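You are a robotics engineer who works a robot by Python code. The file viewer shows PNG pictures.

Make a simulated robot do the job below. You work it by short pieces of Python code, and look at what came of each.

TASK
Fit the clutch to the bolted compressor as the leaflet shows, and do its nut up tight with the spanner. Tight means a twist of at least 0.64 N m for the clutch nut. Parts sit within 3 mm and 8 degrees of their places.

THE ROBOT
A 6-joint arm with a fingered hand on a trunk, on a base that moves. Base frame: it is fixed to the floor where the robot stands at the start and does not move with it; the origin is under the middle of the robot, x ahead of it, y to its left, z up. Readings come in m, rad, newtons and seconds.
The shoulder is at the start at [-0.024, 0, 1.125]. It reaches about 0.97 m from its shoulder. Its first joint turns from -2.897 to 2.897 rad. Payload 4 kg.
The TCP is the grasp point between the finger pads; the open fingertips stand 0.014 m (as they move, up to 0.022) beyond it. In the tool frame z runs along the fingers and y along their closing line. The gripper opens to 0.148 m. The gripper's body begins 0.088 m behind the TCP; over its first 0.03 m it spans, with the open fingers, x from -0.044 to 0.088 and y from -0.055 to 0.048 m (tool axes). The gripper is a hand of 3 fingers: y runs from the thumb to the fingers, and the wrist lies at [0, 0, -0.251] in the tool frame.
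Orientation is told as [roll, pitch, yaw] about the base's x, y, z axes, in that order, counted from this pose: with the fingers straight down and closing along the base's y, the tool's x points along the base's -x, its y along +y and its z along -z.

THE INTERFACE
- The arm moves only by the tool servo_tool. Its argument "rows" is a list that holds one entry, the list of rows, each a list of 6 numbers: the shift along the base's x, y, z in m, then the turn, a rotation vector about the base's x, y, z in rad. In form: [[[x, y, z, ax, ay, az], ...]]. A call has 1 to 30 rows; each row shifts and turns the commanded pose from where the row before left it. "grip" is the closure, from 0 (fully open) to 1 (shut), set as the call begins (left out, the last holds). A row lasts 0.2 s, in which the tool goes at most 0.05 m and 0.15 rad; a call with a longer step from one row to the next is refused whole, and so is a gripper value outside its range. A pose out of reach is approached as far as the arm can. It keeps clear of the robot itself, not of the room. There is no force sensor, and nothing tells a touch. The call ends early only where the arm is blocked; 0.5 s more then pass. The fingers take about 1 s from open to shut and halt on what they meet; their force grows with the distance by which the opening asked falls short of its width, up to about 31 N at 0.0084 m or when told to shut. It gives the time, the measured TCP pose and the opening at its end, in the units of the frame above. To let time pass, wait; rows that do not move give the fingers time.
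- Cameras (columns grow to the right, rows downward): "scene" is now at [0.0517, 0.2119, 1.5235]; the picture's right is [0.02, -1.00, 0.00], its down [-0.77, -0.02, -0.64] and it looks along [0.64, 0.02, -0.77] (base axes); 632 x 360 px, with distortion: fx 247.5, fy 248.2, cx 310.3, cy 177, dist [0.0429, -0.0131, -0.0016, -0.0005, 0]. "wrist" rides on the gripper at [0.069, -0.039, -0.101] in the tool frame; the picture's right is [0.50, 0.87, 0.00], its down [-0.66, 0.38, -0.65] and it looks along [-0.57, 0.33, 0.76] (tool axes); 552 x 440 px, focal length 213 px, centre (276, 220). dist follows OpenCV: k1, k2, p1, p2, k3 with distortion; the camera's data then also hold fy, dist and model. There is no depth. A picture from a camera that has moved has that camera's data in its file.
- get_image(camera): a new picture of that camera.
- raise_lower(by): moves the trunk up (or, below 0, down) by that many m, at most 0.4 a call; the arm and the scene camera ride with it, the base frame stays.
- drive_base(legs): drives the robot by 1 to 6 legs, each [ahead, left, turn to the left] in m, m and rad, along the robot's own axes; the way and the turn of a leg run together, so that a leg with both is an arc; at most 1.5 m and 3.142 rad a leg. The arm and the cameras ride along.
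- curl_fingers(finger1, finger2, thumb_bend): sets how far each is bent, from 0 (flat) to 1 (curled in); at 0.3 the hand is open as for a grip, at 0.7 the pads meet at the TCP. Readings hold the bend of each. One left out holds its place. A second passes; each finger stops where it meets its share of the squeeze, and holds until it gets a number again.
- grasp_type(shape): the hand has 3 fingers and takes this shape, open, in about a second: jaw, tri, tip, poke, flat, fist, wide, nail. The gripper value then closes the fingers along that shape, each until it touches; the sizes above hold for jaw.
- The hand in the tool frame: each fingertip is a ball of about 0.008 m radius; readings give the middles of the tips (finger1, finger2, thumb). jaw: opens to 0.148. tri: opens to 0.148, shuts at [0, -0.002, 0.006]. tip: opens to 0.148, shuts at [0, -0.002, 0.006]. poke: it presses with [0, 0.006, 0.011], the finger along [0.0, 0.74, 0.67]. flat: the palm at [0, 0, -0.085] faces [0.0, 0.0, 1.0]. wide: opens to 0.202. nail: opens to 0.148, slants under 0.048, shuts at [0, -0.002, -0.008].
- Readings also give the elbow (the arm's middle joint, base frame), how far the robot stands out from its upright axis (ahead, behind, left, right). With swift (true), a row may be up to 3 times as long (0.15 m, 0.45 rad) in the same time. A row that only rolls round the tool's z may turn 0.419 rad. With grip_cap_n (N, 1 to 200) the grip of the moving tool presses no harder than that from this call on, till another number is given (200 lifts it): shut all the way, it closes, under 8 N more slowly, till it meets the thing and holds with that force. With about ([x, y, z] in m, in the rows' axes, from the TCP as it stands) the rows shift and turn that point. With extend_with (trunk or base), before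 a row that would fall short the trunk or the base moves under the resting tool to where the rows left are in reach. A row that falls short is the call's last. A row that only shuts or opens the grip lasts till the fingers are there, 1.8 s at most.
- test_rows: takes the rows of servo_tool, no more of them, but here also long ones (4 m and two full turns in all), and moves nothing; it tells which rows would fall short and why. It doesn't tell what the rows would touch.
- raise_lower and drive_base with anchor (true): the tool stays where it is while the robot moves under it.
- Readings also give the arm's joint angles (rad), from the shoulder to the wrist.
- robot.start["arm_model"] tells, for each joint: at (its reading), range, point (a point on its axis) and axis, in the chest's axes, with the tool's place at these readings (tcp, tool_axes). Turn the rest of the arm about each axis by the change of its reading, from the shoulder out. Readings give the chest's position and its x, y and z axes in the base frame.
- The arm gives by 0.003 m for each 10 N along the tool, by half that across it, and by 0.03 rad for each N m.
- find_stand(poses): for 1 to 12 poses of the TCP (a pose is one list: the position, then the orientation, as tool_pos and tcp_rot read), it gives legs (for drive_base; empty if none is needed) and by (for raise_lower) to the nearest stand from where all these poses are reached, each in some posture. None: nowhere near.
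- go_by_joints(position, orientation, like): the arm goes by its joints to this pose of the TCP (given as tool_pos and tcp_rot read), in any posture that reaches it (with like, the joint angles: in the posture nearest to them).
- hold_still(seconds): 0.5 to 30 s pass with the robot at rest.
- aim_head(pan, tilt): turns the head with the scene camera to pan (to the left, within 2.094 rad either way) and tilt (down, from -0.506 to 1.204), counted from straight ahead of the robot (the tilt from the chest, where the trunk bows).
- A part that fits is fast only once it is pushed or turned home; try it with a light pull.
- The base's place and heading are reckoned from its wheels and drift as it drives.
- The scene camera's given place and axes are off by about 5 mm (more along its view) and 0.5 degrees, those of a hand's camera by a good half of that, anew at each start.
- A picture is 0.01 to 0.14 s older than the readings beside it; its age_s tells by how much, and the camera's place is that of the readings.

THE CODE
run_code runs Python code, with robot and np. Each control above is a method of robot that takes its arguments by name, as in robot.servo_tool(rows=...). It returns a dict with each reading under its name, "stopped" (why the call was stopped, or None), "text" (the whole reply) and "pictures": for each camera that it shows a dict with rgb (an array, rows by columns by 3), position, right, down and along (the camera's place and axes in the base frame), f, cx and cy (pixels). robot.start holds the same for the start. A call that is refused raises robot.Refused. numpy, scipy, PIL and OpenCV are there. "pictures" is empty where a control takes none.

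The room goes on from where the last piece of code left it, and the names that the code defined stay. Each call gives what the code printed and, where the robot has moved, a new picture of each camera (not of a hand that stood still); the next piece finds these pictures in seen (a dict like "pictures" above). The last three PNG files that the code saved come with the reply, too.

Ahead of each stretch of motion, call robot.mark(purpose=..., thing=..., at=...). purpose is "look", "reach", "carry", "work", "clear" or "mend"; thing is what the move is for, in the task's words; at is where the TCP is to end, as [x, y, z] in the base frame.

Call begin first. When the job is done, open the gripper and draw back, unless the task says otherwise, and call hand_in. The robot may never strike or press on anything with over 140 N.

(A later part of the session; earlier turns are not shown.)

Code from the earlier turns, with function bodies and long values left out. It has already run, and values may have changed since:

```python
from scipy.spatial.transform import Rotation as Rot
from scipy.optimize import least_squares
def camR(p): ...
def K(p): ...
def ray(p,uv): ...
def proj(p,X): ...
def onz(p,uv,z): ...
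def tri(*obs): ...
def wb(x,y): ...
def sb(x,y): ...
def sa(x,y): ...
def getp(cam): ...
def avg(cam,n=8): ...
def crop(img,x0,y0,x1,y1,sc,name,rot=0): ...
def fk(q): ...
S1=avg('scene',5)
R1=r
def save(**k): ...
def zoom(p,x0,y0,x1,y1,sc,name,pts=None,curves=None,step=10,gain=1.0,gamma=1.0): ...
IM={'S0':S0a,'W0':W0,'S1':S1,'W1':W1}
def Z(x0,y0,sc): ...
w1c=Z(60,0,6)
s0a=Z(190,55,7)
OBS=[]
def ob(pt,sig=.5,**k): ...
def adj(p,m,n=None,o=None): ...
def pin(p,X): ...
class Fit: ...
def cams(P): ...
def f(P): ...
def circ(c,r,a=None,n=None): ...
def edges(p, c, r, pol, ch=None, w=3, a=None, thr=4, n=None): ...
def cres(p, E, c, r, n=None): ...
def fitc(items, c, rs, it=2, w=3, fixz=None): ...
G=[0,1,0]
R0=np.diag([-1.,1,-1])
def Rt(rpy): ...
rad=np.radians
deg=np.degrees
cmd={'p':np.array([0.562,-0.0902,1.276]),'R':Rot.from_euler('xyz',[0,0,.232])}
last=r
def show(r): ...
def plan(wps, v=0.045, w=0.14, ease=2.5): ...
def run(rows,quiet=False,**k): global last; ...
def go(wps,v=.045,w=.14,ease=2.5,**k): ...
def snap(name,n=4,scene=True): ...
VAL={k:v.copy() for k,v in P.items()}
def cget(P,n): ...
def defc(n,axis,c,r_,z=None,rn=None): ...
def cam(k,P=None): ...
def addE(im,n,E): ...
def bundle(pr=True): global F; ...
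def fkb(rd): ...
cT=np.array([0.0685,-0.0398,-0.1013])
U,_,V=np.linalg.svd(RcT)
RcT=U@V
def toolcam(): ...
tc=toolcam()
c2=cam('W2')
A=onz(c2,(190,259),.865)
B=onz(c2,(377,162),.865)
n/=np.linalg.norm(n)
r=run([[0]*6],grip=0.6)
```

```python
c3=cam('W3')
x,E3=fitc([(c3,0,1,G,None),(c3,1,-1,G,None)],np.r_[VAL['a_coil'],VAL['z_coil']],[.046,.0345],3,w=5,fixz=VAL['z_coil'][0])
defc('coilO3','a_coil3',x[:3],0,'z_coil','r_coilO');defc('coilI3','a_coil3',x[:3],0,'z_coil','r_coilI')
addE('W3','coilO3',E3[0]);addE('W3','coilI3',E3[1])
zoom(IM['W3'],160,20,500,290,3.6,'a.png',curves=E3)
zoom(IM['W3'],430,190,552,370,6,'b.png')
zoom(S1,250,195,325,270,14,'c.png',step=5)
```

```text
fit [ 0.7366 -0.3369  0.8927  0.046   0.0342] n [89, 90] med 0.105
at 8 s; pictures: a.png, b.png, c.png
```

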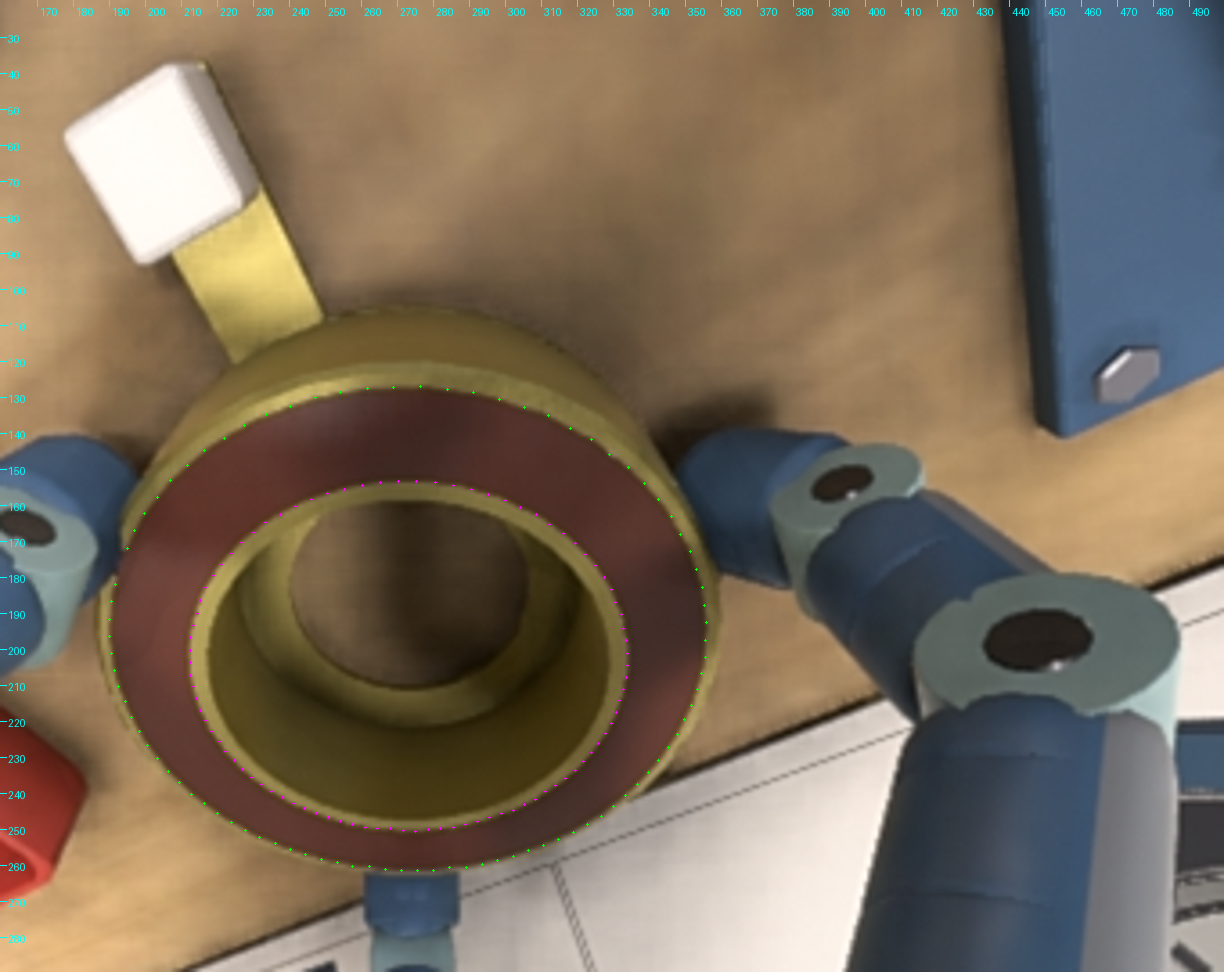

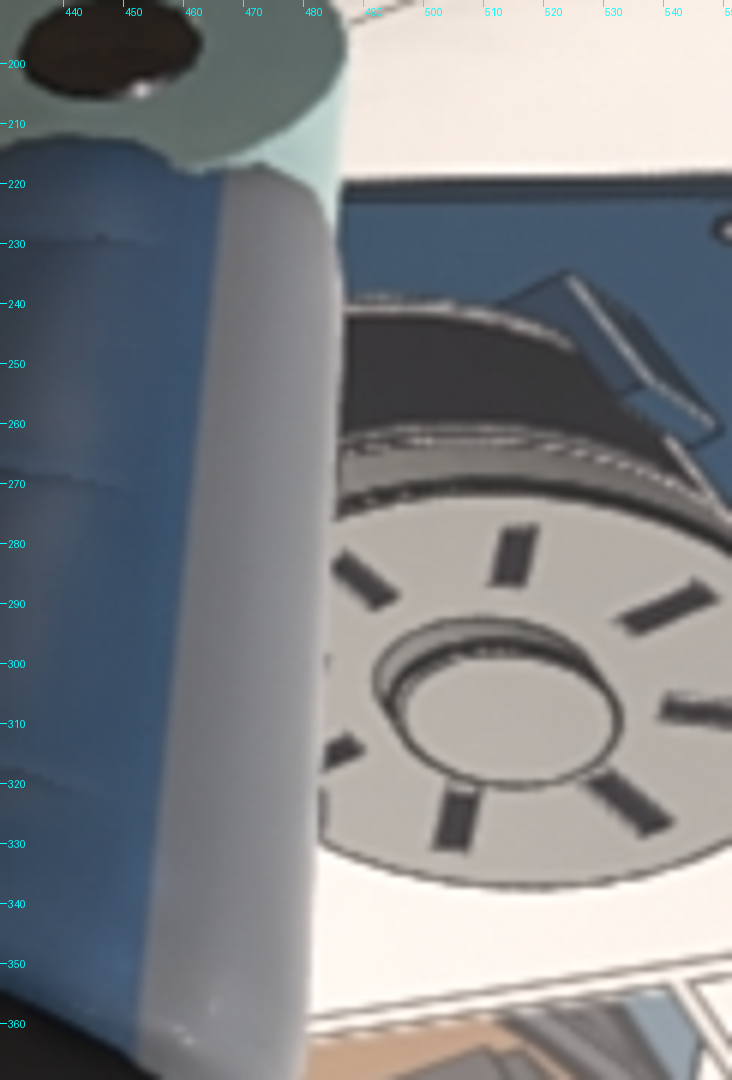

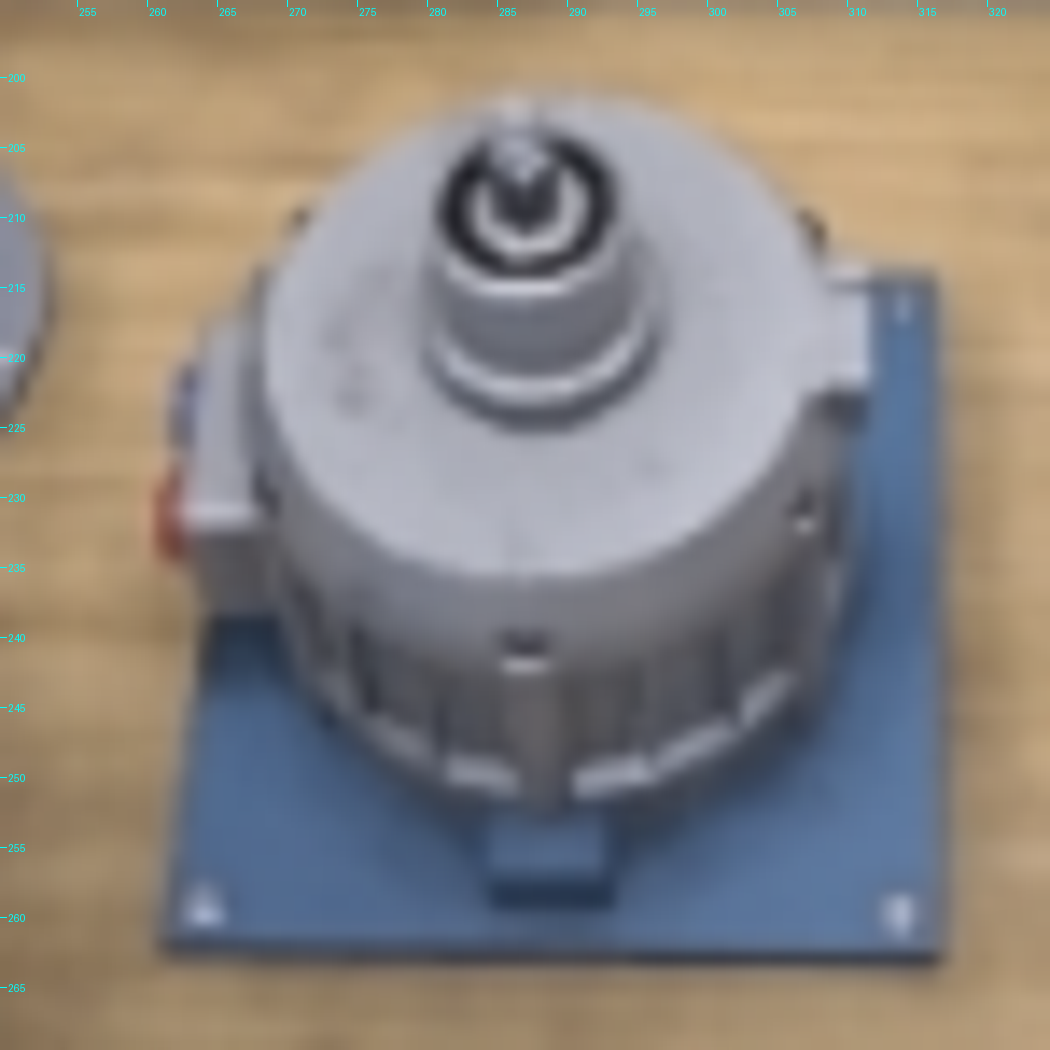

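```python
w3=Z(160,20,3.6)
ob('fanBR',W3=w3(1128,374),sig=.7)
ob('leafmid',W3=w3(553,865),W2=Z(190,10,4)(469,783),W1=w1c(301,590),sig=.8)
s1c=Z(250,195,14)
ob('dark',S1=s1c(526,205),S0=s0a(492,742),W0=wb(110,368),sig=.6)
bundle()
for k in['dark','shaft','cpFR','cpFL','cpBR']:print(k,VAL[k])
d=VAL['dark'];cs0,cs1=cam('S0'),cam('S1')
for z in np.arange(.975,1.0,.005):print(z,onz(cs1,s1c(545,337),z),onz(cs1,s1c(265,350),z),onz(cs1,s1c(868,330),z))
u=VAL['cpFR']-VAL['cpFL'];print(deg(np.arctan2(u[1],u[0])));u=VAL['cpBR']-VAL['cpFR'];print(deg(np.arctan2(u[1],u[0])),(VAL['cpBR']+VAL['cpFL'])/2)
```

```text
mS [ 0.0077  0.0027 -0.0016 -0.0065  0.006   0.0011] [0.0031 0.003  0.0035 0.0034 0.0034 0.0031]
mW [ 0.0018  0.0011  0.0007 -0.0026  0.0031  0.0029] [0.0014 0.002  0.0025 0.0021 0.0027 0.0028]
zpl [0.8708] [0.0033]
a_coil [ 0.7371 -0.3359] [0.0016 0.0015]
a_coil3 [ 0.7365 -0.3371] [0.0016 0.0015]
r_coilI [0.0344] [0.0001]
r_coilO [0.0461] [0.0002]
z_coil [0.8924] [0.0031]
[('W1', 'leafTL', array([-0.2,  1. ])), ('S1', 'plug', array([0.5, 0.8]))]
[('W1', 'coilO', 0.23), ('W1', 'coilI', 0.25), ('S1', 'coilO', 0.17), ('S1', 'coilI', 0.3), ('W2', 'coilO', 0.08), ('W2', 'coilI', 0.1), ('W3', 'coilO3', 0.13), ('W3', 'coilI3', 0.17)]
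dark [0.5276 0.3534 1.0158]
shaft [0.5281 0.3531 1.039 ]
cpFR [0.4793 0.2734 0.8709]
cpFL [0.4478 0.4017 0.8708]
cpBR [0.6091 0.3043 0.8707]
0.975 [0.5261 0.352  0.975 ] [0.511  0.3998 0.975 ] [0.5421 0.2961 0.975 ]
0.98 [0.5234 0.3509 0.98  ] [0.5085 0.3981 0.98  ] [0.5393 0.2954 0.98  ]
0.985 [0.5207 0.3497 0.985 ] [0.5059 0.3965 0.985 ] [0.5365 0.2948 0.985 ]
0.99 [0.5181 0.3485 0.99  ] [0.5034 0.3949 0.99  ] [0.5336 0.2941 0.99  ]
0.995 [0.5154 0.3473 0.995 ] [0.5008 0.3933 0.995 ] [0.5308 0.2934 0.995 ]
1.0 [0.5127 0.3461 1.    ] [0.4983 0.3916 1.    ] [0.528  0.2927 1.    ]
-76.1995505121229
13.382062777250091 [0.5284 0.353  0.8707]
at 8 s; pictures: none, as the robot has not moved
```

```python
c3=cam('W3');c2=cam('W2')
pc=np.mean([onz(c3,w3(*u),.878) for u in[(64,135),(175,63),(243,203),(140,265)]],0);print(pc,deg(np.arctan2(*(pc[:2]-VAL['a_coil3'])[::-1])))
for z in(.865,.868,.871):
    x,E=fitc([(c3,0,1,[0,1,-1],rad(np.arange(-100,70,4)))],np.r_[VAL['a_coil3'],z],[.023],2,w=5,fixz=z)
    x,E=fitc([(c2,0,1,[0,1,-1],None)],np.r_[VAL['a_coil'],z],[.023],2,w=4,fixz=z)
print(VAL['leafmid'])
rows=plan([([0.736,-0.335,0.93],None),([0.70,-0.27,1.02],-35),([0.60,0.02,1.085],8),([0.545,0.27,1.095],44),([0.528,0.353,1.08],50.3)])
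print(len(rows));print(robot.test_rows(rows=[rows+[[0,0,-.09,0,0,0]]])['text'])
```

```text
[ 0.6646 -0.3449  0.878 ] -173.77407936517957
fit [ 0.7362 -0.3372  0.865   0.022 ] n [43] med 0.102
fit [ 0.7371 -0.3359  0.865   0.0221] n [90] med 0.091
fit [ 0.7345 -0.3366  0.868   0.0215] n [43] med 0.081
fit [ 0.7361 -0.3356  0.868   0.0217] n [90] med 0.098
fit [ 0.7328 -0.336   0.871   0.0209] n [43] med 0.107
fit [ 0.735  -0.3353  0.871   0.0214] n [90] med 0.089
[ 0.8117 -0.3259  0.8734]
21
every row is in reach
fingertips at the last pose, as now bent (base frame): [[0.479, 0.333, 0.983], [0.537, 0.404, 0.983], [0.569, 0.318, 0.983]]
at 8 s; pictures: scene, wrist
```

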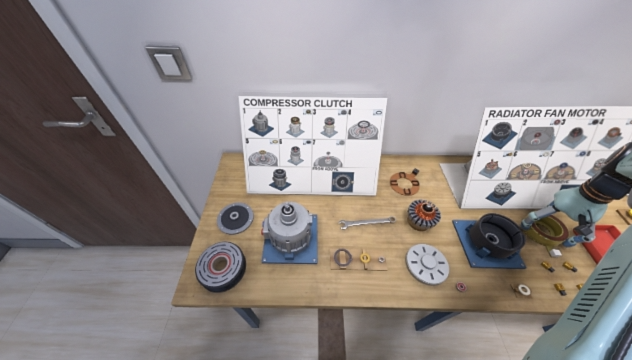

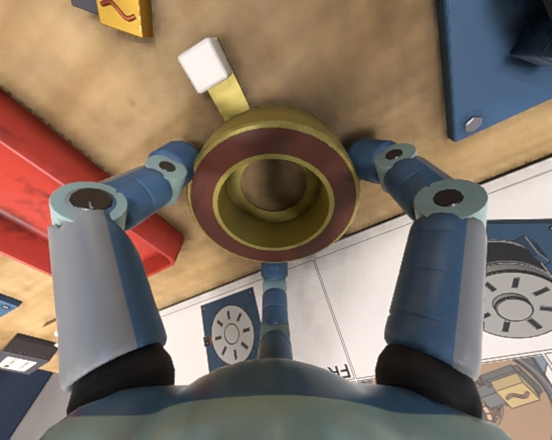

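```python
robot.mark(purpose="carry",thing="clutch coil",at=[0.528,0.353,0.996])
r=go([([0.736,-0.335,0.93],None),([0.70,-0.27,1.02],-35),([0.60,0.02,1.085],8),([0.545,0.27,1.095],43),([0.528,0.353,1.082],49.5)])
snap('4')
zoom(IM['W4'],150,0,420,290,4,'a.png')
```

```text
t 12.3 pos [0.5278, 0.3529, 1.0766] rot [-0.002, 0.0, 0.869] w 0.0882 stopped None
  cmd [0.528 0.353 1.082] yaw [ 0.   0.  49.5] err mm [-0.2 -0.1 -5.4] mrad [-1. -2.  5.]
  bend [0.46, 0.47, 0.46] tips [[0.045, 0.0244, 0.0065], [-0.0445, 0.0249, 0.0062], [-0.0007, -0.0537, 0.0066]] 
  q [-0.632, 0.211, 0.0, 1.775, -0.093, 1.049, -1.529] chest [0.1783, -0.0014, 1.129]
at 12 s; pictures: scene, wrist, a.png
```

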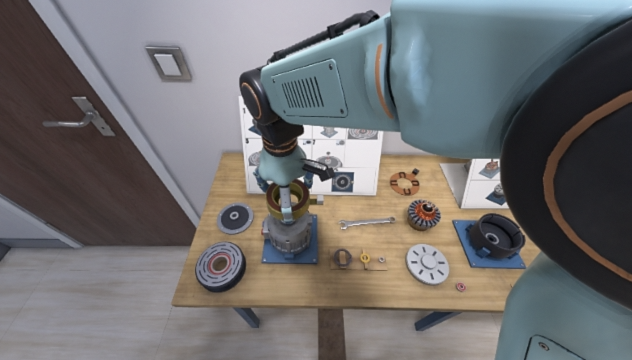

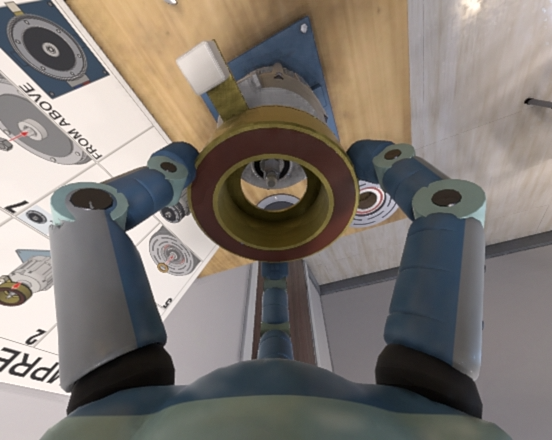

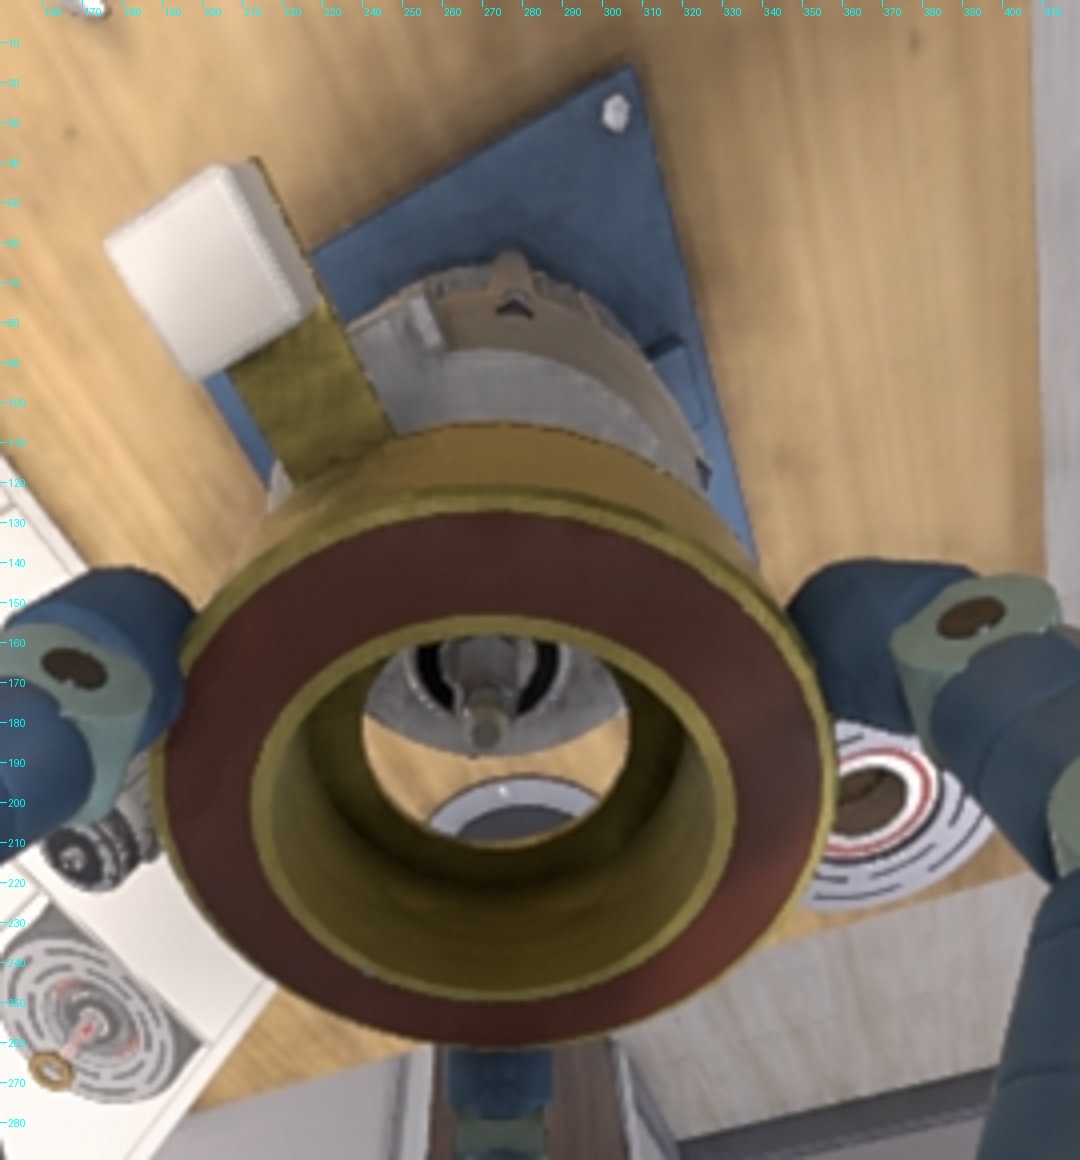

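```python
w4=Z(150,0,4)
ob('cpFR',W4=w4(616,112));ob('shaft',W4=w4(485,735),sig=.5)
zoom(IM['W4'],0,0,170,200,5,'b.png')
c4=cam('W4');print(pin(c4,VAL['cpFR']),w4(616,112),pin(c4,VAL['shaft']),w4(485,735),pin(c4,VAL['topview']),pin(c4,VAL['pul']))
ax=np.array([.528,.353])
zoom(IM['W4'],220,60,330,215,7,'a.png',curves=[pin(c4,circ([*ax,.972],.051)),pin(c4,circ([*ax,1.016],.0135))],gamma=.8)
```

```text
[[304.0041  25.5327]] (303.5, 27.5) [[271.42   176.4693]] (270.75, 183.25) [[48.6786 47.9409]] [[365.6128 199.5805]]
at 12 s; pictures: b.png, a.png
```

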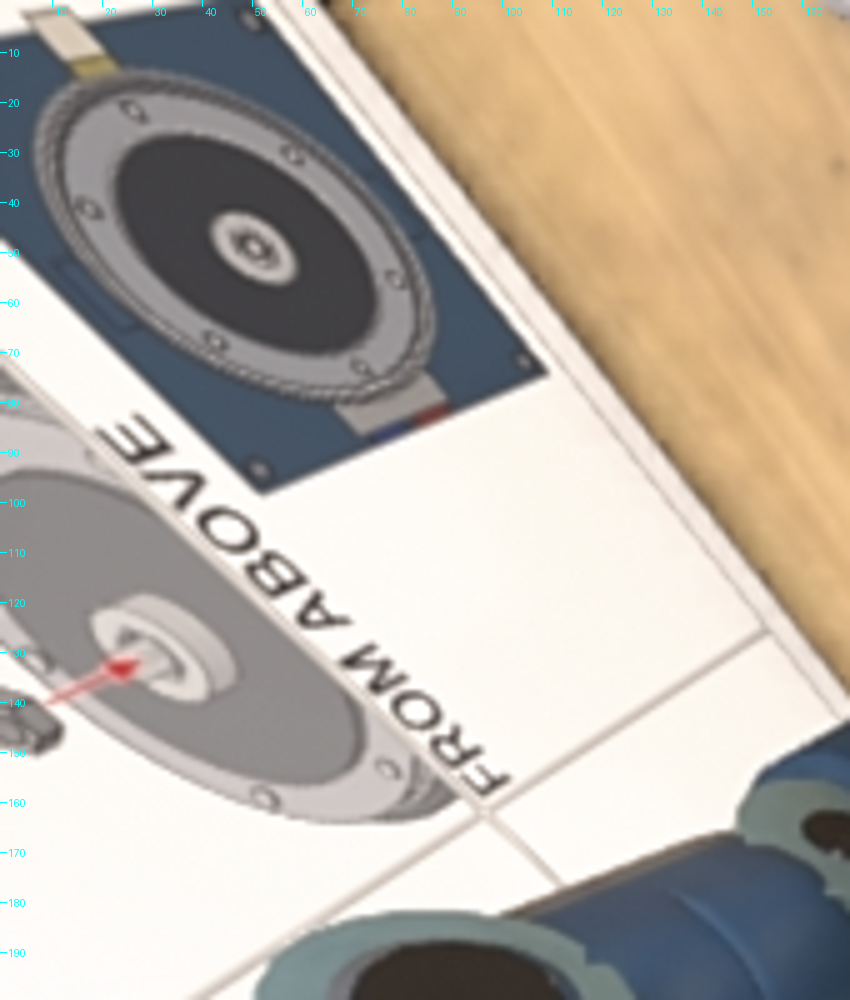

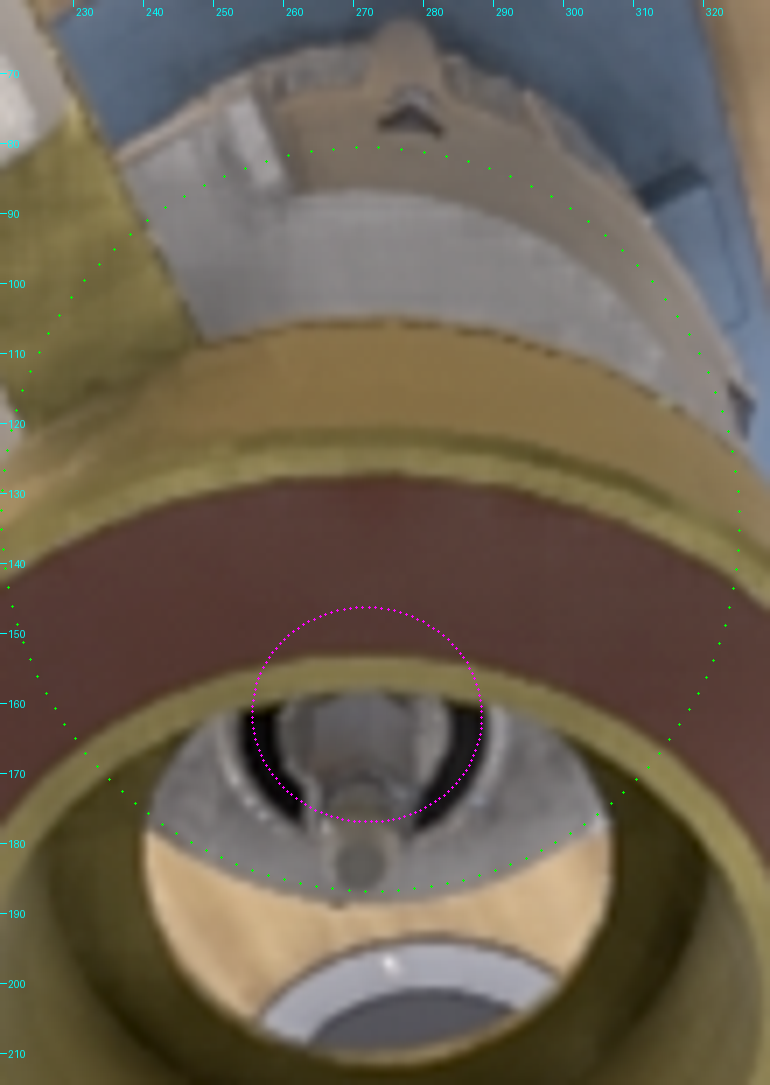

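```python
OBS[:]=[o for o in OBS if o[1]!='shaft']
ob('topview',W4=Z(0,0,5)(254,248),sig=.7)
A=lambda a,b,s=3:rad(np.arange(a,b,s))
c4=cam('W4');cs1=cam('S1')
x,E=fitc([(c4,0,-1,[0,.3,.7],A(252,312)),(c4,0,1,[1,0,-1],A(50,105,2))],[.529,.356,.972],[.049],3,w=4,fixz=.972)
defc('face','a_cmp',x[:3],x[3]);addE('W4','face',np.vstack(E))
x2,E2=fitc([(cs1,0,-1,[0,.3,.7],np.r_[A(-50,60,5),A(150,255,5)])],[.528,.353,.972],[.05],3,w=2,fixz=.972);addE('S1','face',E2[0])
x3,E3=fitc([(c4,0,1,None,np.r_[A(-15,45,4),A(115,175,4)])],[.529,.356,1.016],[.0145],3,w=2,fixz=1.016)
defc('darkO','a_cmp',x3[:3],x3[3],'z_nose');addE('W4','darkO',E3[0])
x4,E4=fitc([(cs1,0,1,None,np.r_[A(60,330,8)])],[.528,.353,1.016],[.0145],3,w=1.5,fixz=1.016);addE('S1','darkO',E4[0])
bundle()
c4=cam('W4')
rd=IM['W4']['rd'];zc=VAL['z_coil'][0]-fkb(IM['W3']['rd'])[0][2]+fkb(rd)[0][2]
xc,Ec=fitc([(c4,0,1,G,None),(c4,1,-1,G,None)],[.528,.353,zc],[.046,.0345],3,w=4,fixz=zc)
print('tip',[onz(c4,w4(485,735),z) for z in(1.04,1.045,1.05)])
pc=np.mean([onz(c4,w4(*u),zc-.0145) for u in[(103,243),(222,163),(301,308),(195,383)]],0);print('tab',deg(np.arctan2(*(pc[:2]-xc[:2])[::-1])))
u=VAL['cpFR']-VAL['cpFL'];print(deg(np.arctan2(u[1],u[0])))
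q=Z(220,60,7)
for uv in[q(238,97),q(272,190)]:
    X=onz(c4,uv,VAL['z_face'][0]+.004);d=X[:2]-VAL['a_cmp'];print(X,d@[np.cos(rad(-76.4)),np.sin(rad(-76.4))],d@[-np.sin(rad(-76.4)),np.cos(rad(-76.4))])
zoom(IM['W4'],220,60,330,215,7,'a.png',curves=E+E3,gamma=.8)
```

```text
fit [0.5292 0.3564 0.972  0.0501] n [8, 28] med 0.095
fit [0.5301 0.354  0.972  0.0501] n [43] med 0.107
fit [0.5289 0.3546 1.016  0.015 ] n [30] med 0.094
fit [0.5281 0.353  1.016  0.0151] n [34] med 0.094
mS [ 0.0043  0.0028 -0.0019 -0.0069  0.0076  0.    ] [0.0021 0.0027 0.0029 0.0031 0.003  0.0025]
mW [ 0.0023  0.001   0.0006 -0.0032  0.0034  0.0023] [0.0013 0.0019 0.0024 0.0018 0.0021 0.0025]
zpl [0.8698] [0.0032]
a_cmp [0.5287 0.3561] [0.0015 0.0014]
a_coil [ 0.7373 -0.3354] [0.0013 0.0013]
a_coil3 [ 0.7366 -0.3366] [0.0014 0.0014]
r_coilI [0.0345] [0.0001]
r_coilO [0.0462] [0.0002]
r_darkO [0.0152] [0.0002]
r_face [0.0499] [0.0003]
z_coil [0.8922] [0.003]
z_face [0.9727] [0.0033]
z_nose [1.013] [0.0031]
[('W1', 'fanBR', array([0.1, 1. ])), ('S1', 'plug', array([0.5, 0.8]))]
[('W1', 'coilO', 0.25), ('W1', 'coilI', 0.24), ('S1', 'coilO', 0.15), ('S1', 'coilI', 0.33), ('W2', 'coilO', 0.08), ('W2', 'coilI', 0.1), ('W3', 'coilO3', 0.14), ('W3', 'coilI3', 0.17), ('W4', 'face', 0.1), ('S1', 'face', 0.13), ('W4', 'darkO', 0.08), ('S1', 'darkO', 0.07)]
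fit [0.5255 0.3505 1.0835 0.0463 0.0344] n [83, 90] med 0.105
tip [array([0.529 , 0.3581, 1.04  ]), array([0.5284, 0.3551, 1.045 ]), array([0.5277, 0.3522, 1.05  ])]
tab -75.55826342712237
-76.02908317070266
[0.5315 0.2948 0.9767] 0.060255310472976276 -0.01170718725032664
[0.5298 0.3042 0.9767] 0.050651032010572895 -0.01111071363729869
at 12 s; pictures: a.png
```

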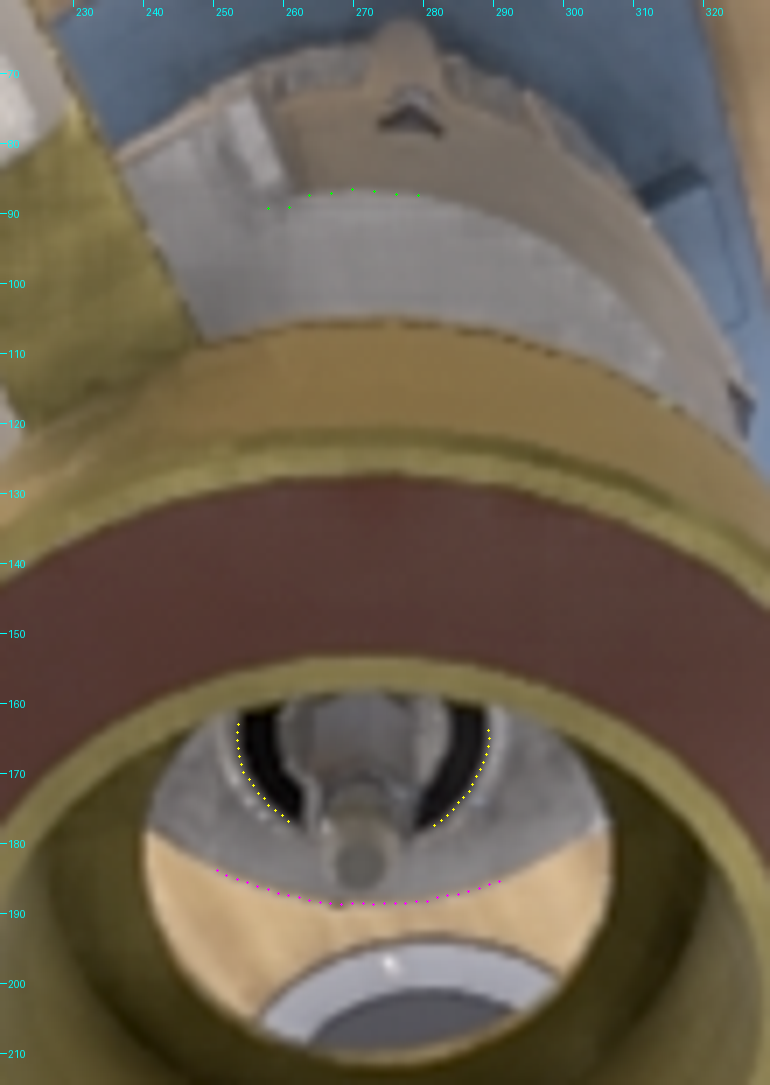

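```python
p=cmd['p']+[.0032,.0056,0]
r=go([(p+[0,0,-.01],48.9),(p+[0,0,-.063],48.9)],v=.018,ease=1.5)
snap('5')
zoom(IM['W5'],170,20,380,270,5,'a.png',gamma=.8)
```

```text
t 13.8 pos [0.5314, 0.3588, 1.0168] rot [0.001, -0.002, 0.856] w 0.0882 stopped None
  cmd [0.5312 0.3586 1.019 ] yaw [ 0.   0.  48.9] err mm [ 0.2  0.2 -2.2] mrad [ 2. -1.  3.]
  bend [0.46, 0.47, 0.46] tips [[0.045, 0.0244, 0.0065], [-0.0431, 0.0242, 0.0056], [-0.0007, -0.0537, 0.0066]] 
  q [-0.621, 0.3, 0.0, 1.833, -0.099, 0.901, -1.517] chest [0.1783, -0.0013, 1.129]
at 14 s; pictures: scene, wrist, a.png
```

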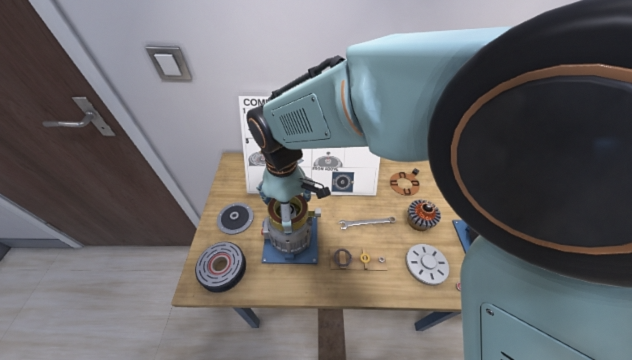

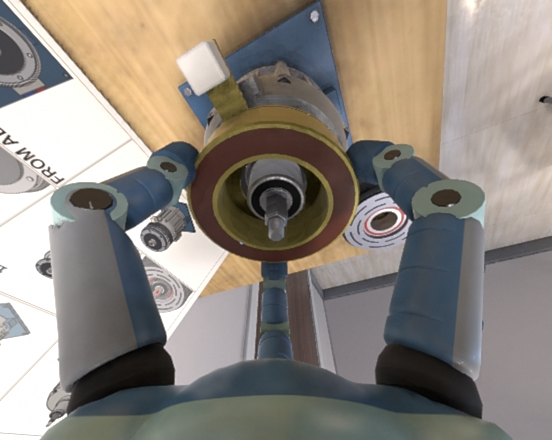

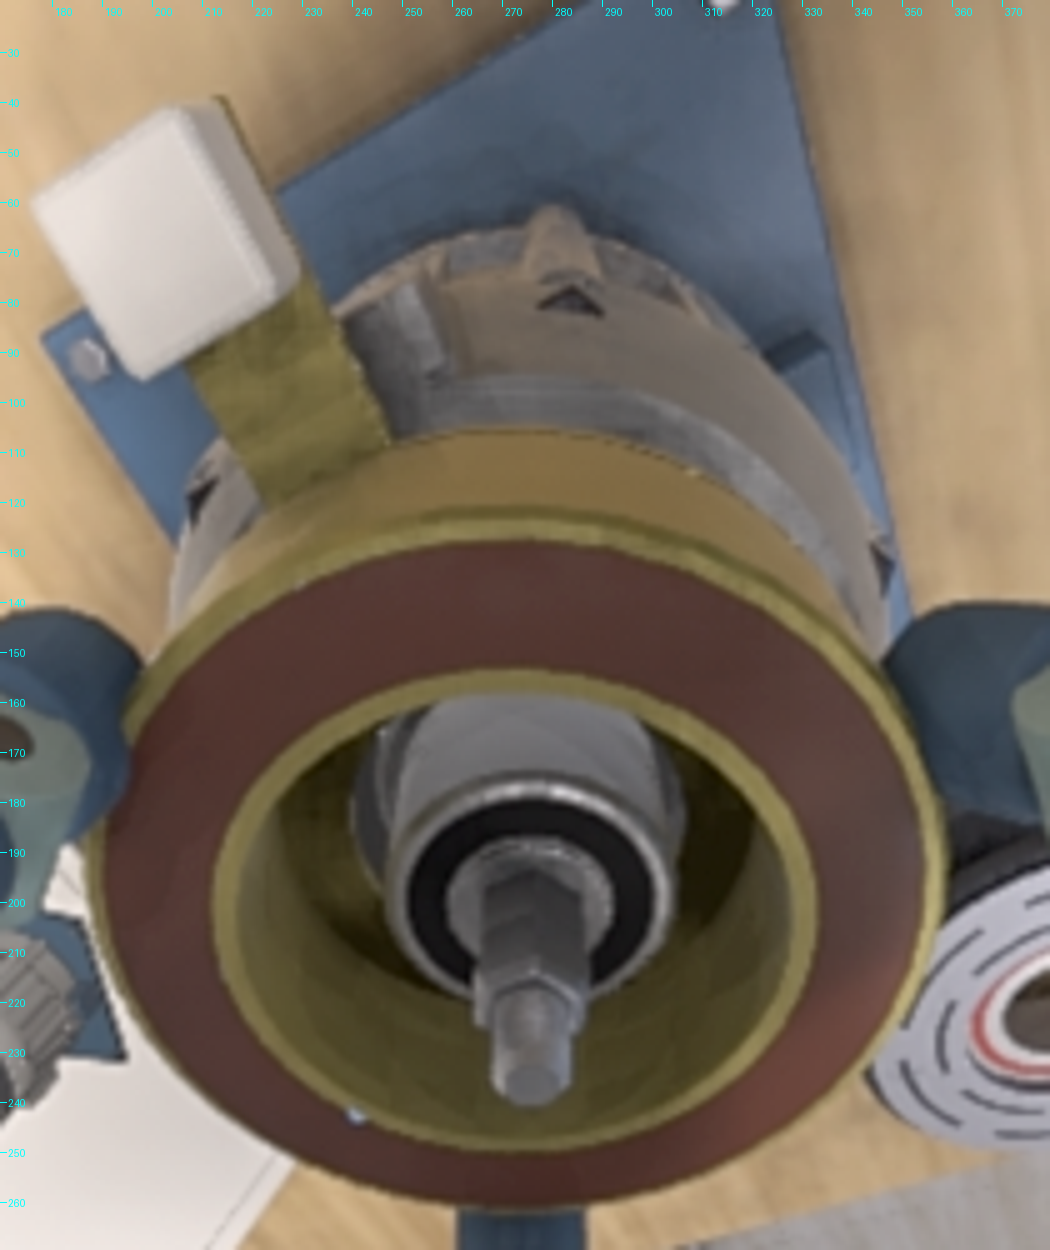

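```python
w5=Z(170,20,5)
def blob(p,uv,R=5,sign=1):
    I=p['rgbf'].mean(2)*sign;u,v=np.round(uv).astype(int);Q=I[v-R:v+R+1,u-R:u+R+1];Wt=np.clip(Q-(np.median(np.r_[Q[0],Q[-1],Q[:,0],Q[:,-1]])*.6+Q.max()*.4),0,None)>0
    yy,xx=np.mgrid[-R:R+1,-R:R+1];return np.array([u+(xx*Wt).sum()/Wt.sum(),v+(yy*Wt).sum()/Wt.sum()])
ob('cpBR',W5=w5(91,358),sig=.7);ob('cpFR',W5=blob(IM['W5'],(314,16),7),sig=.7)
c5=cam('W5')
x3,E3=fitc([(c5,0,1,None,np.r_[A(-130,45,4),A(115,230,4)])],[*VAL['a_cmp'],1.013],[.0152],3,w=4,fixz=1.013);addE('W5','darkO',E3[0])
x,E=fitc([(c5,0,-1,[-1,0,1],A(258,300,2))],[*VAL['a_cmp'],.9727],[.05],1,w=3,fixz=.9727);addE('W5','face',E[0])
ob('shaft',W4=w4(485,735),W5=w5(531,1078),sig=.5)
bundle();print(VAL['shaft'])
c5=cam('W5')
def fitz(items,c,rs,w=4):
    x=np.array(c,float)
    for i in range(3):
        Es=[edges(p,x,rs[k],pol,ch,w if i==0 else 1.5,a) for p,k,pol,ch,a in items]
        o=least_squares(lambda x:np.concatenate([cres(p,E,x,rs[k]) for (p,k,_,_,_),E in zip(items,Es) if len(E)]),x,x_scale=1e-3,loss='cauchy',f_scale=.3);x=o.x
    print('fitz',x,[len(E) for E in Es],np.median(abs(o.fun)).round(3));return x,Es
rc=[VAL['r_coilO'][0],VAL['r_coilI'][0]]
xc,Ec=fitz([(c5,0,1,G,None),(c5,1,-1,G,None)],[*VAL['a_cmp'],1.022],rc)
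xh,Eh=fitc([(c5,0,-1,[0,0,1],np.r_[A(-25,15,3),A(145,185,3)])],[*xc[:2],xc[2]-.026],[.022],3,w=2,fixz=xc[2]-.026)
print('offset',(VAL['a_cmp']-xc[:2])*1e3,(VAL['a_cmp']-xh[:2])*1e3)
pc=np.mean([onz(c5,w5(*u),xc[2]-.0145) for u in[(32,205),(178,105),(275,287),(143,382)]],0);print('tab',deg(np.arctan2(*(pc[:2]-xc[:2])[::-1])))
for u in (VAL['cpFR']-VAL['cpFL'],VAL['cpBR']-VAL['cpFR']):print(deg(np.arctan2(u[1],u[0])))
def lug(X,c): d=X[:2]-c[:2];a=rad(-76.4);return np.array([d@[np.cos(a),np.sin(a)],d@[-np.sin(a),np.cos(a)]])
for uv in[w5(388,292),w5(412,283),w5(420,372),w5(445,365)]:print(lug(onz(c5,uv,VAL['z_face'][0]+.004),VAL['a_cmp']))
for uv in[w5(222,95),w5(393,440),w5(186,365),w5(270,510)]:print('tab',lug(onz(c5,uv,xc[2]-.026),xc))
zoom(IM['W5'],200,60,340,250,6,'a.png',curves=E+E3+Eh,gamma=.7)
```

```text
fit [0.5281 0.3568 1.013  0.0153] n [73] med 0.097
fit [0.5246 0.3276 0.9727 0.0206] n [5] med 0.033
mS [ 0.004   0.003  -0.0021 -0.0067  0.0078  0.    ] [0.0019 0.0026 0.0028 0.003  0.0029 0.0024]
mW [ 0.0022  0.001   0.0004 -0.0031  0.0037  0.0025] [0.0013 0.0019 0.0023 0.0017 0.002  0.0024]
zpl [0.8698] [0.0032]
a_cmp [0.5283 0.3561] [0.0014 0.0012]
a_coil [ 0.7372 -0.3353] [0.0013 0.0013]
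a_coil3 [ 0.7364 -0.3366] [0.0013 0.0014]
r_coilI [0.0345] [0.0001]
r_coilO [0.0462] [0.0002]
r_darkO [0.0153] [0.0001]
r_face [0.0499] [0.0003]
z_coil [0.8923] [0.003]
z_face [0.9732] [0.0031]
z_nose [1.0133] [0.003]
[('W1', 'fanBR', array([0.2, 1.1])), ('S1', 'plug', array([0.5, 0.8]))]
[('W1', 'coilO', 0.26), ('W1', 'coilI', 0.24), ('S1', 'coilO', 0.14), ('S1', 'coilI', 0.33), ('W2', 'coilO', 0.08), ('W2', 'coilI', 0.1), ('W3', 'coilO3', 0.14), ('W3', 'coilI3', 0.16), ('W4', 'face', 0.1), ('S1', 'face', 0.13), ('W4', 'darkO', 0.09), ('S1', 'darkO', 0.06), ('W5', 'darkO', 0.09), ('W5', 'face', 0.14)]
[0.5286 0.3574 1.0416]
fitz [0.53   0.3556 1.0231] [83, 90] 0.194
fit [0.5299 0.3548 0.9971 0.0223] n [28] med 0.106
offset [-1.7105  0.5657] [-1.5764  1.3754]
tab -76.23771704009582
-76.05785304961854
13.55596389689724
[ 0.0599 -0.0099]
[ 0.0596 -0.0127]
[ 0.0515 -0.0094]
[ 0.051  -0.0124]
tab [ 0.0791 -0.0084]
tab [ 0.0489 -0.0085]
tab [0.0635 0.007 ]
tab [0.0484 0.0071]
at 14 s; pictures: a.png
```

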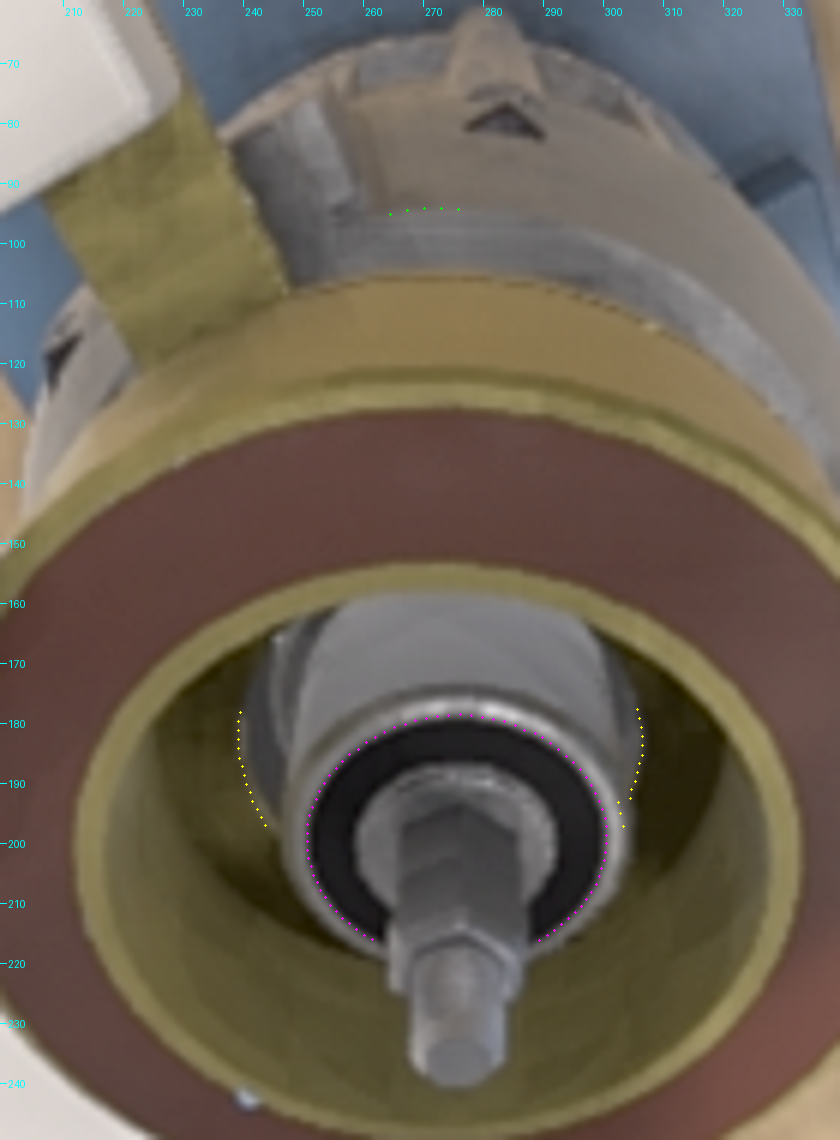

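```python
def st(r=None):
    r=r or last;p,e=fkb(r);print('  FK',p,deg(e).round(2),'FK-cmd',((p-cmd['p'])*1e3).round(1));return p
st()
p=cmd['p']+[-.0017,.0008,0]
r=go([(p+[0,0,-.006],49.4),(p+[0,0,-.023],49.4)],v=.006,ease=1.5);st()
snap('6',scene=False)
c6=cam('W6')
def rel(k,items_t,items_p):
    pass
x3,E3=fitz([(c6,0,1,None,np.r_[A(-130,45,4),A(115,230,4)])],[*VAL['a_cmp'],1.013],[VAL['r_darkO'][0]],w=5)
xc,Ec=fitz([(c6,0,1,G,None),(c6,1,-1,G,None)],[*VAL['a_cmp'],1.001],rc,w=5)
print((xc-x3)*1e3)
zoom(IM['W6'],170,20,380,290,4.5,'a.png',gamma=.8,curves=E3+Ec)
```

```text
FK [0.5313 0.3576 1.0175] [-0.04 -0.09 49.15] FK-cmd [ 0.1 -1.  -1.5]
t 15.2 pos [0.5302, 0.3593, 0.9991] rot [-0.006, -0.001, 0.864] w 0.0883 stopped None
  cmd [0.5295 0.3594 0.996 ] yaw [ 0.   0.  49.4] err mm [ 0.7 -0.1  3.1] mrad [-3. -5.  2.]
  bend [0.46, 0.47, 0.45] tips [[0.045, 0.0244, 0.0065], [-0.0431, 0.0242, 0.0056], [-0.0007, -0.0537, 0.0066]] 
  q [-0.625, 0.33, 0.0, 1.854, -0.108, 0.853, -1.51] chest [0.178, -0.0019, 1.1291]
  FK [0.5288 0.3584 0.9977] [-0.22 -0.01 49.54] FK-cmd [-0.7 -1.   1.7]
fitz [0.5282 0.3564 1.0131] [73] 0.105
fitz [0.528  0.3568 1.0037] [80, 83] 0.196
[-0.2692  0.4263 -9.3916]
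at 15 s; pictures: scene, wrist, a.png
```

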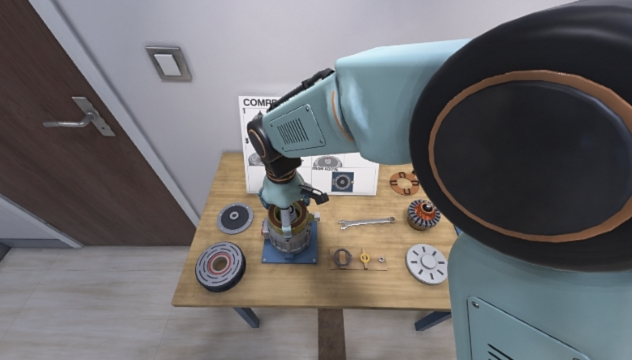

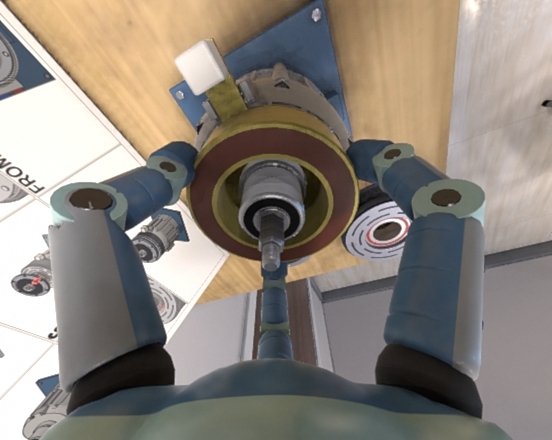

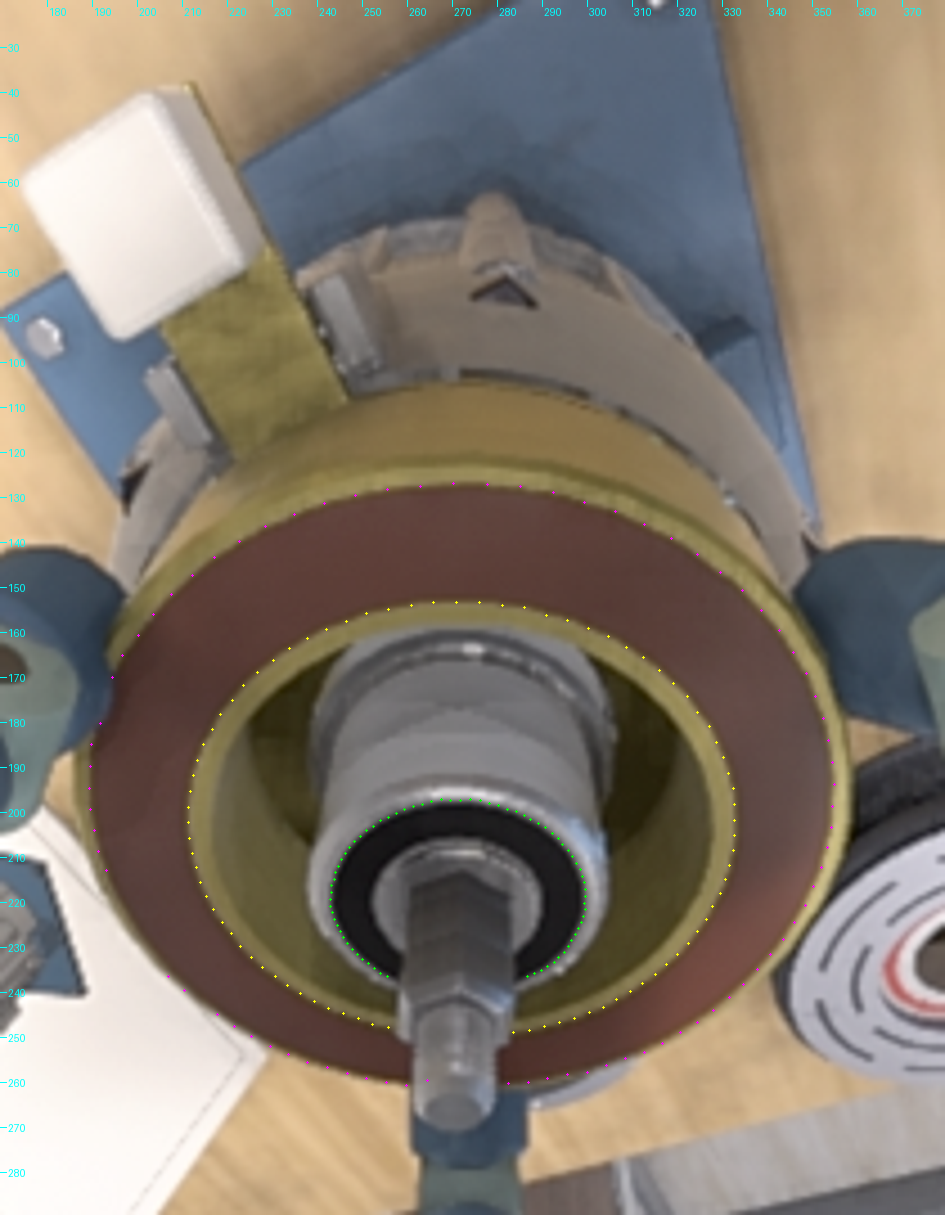

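```python
robot.mark(purpose="work",thing="clutch coil (press home)",at=[0.529,0.359,0.996])
r=run([[0,0,-.003,0,0,0],[0,0,-.003,0,0,0]]);st()
snap('7',scene=False)
c7=cam('W7')
x3,E3=fitz([(c7,0,1,None,np.r_[A(-130,45,4),A(115,230,4)])],[*VAL['a_cmp'],1.013],[VAL['r_darkO'][0]],w=5)
xc,Ec=fitz([(c7,0,1,G,None),(c7,1,-1,G,None)],[*VAL['a_cmp'],1.001],rc,w=5)
print((xc-x3)*1e3)
zoom(IM['W7'],190,60,360,200,7,'a.png',gamma=.8,curves=[pin(c7,circ([*x3[:2],x3[2]-.0401],.05,A(200,320,6))),pin(c7,circ([*xc[:2],xc[2]-.028],.048,A(203,320,6)))])
```

```text
t 15.8 pos [0.5286, 0.3586, 0.9992] rot [-0.007, -0.003, 0.864] w 0.0883 stopped None
  cmd [0.5295 0.3594 0.99  ] yaw [ 0.   0.  49.4] err mm [-0.9 -0.8  9.2] mrad [-2. -7.  2.]
  bend [0.47, 0.47, 0.45] tips [[0.045, 0.0244, 0.0065], [-0.0431, 0.0242, 0.0056], [-0.0007, -0.0537, 0.0066]] 
  q [-0.627, 0.332, 0.0, 1.852, -0.11, 0.85, -1.506] chest [0.1767, -0.0031, 1.1299]
  FK [0.528  0.3588 0.9986] [-0.28 -0.24 49.49] FK-cmd [-1.5 -0.6  8.6]
fitz [0.5293 0.3564 1.0145] [73] 0.108
fitz [0.529  0.3569 1.0051] [82, 83] 0.189
[-0.2979  0.4392 -9.342 ]
at 16 s; pictures: scene, wrist, a.png
```

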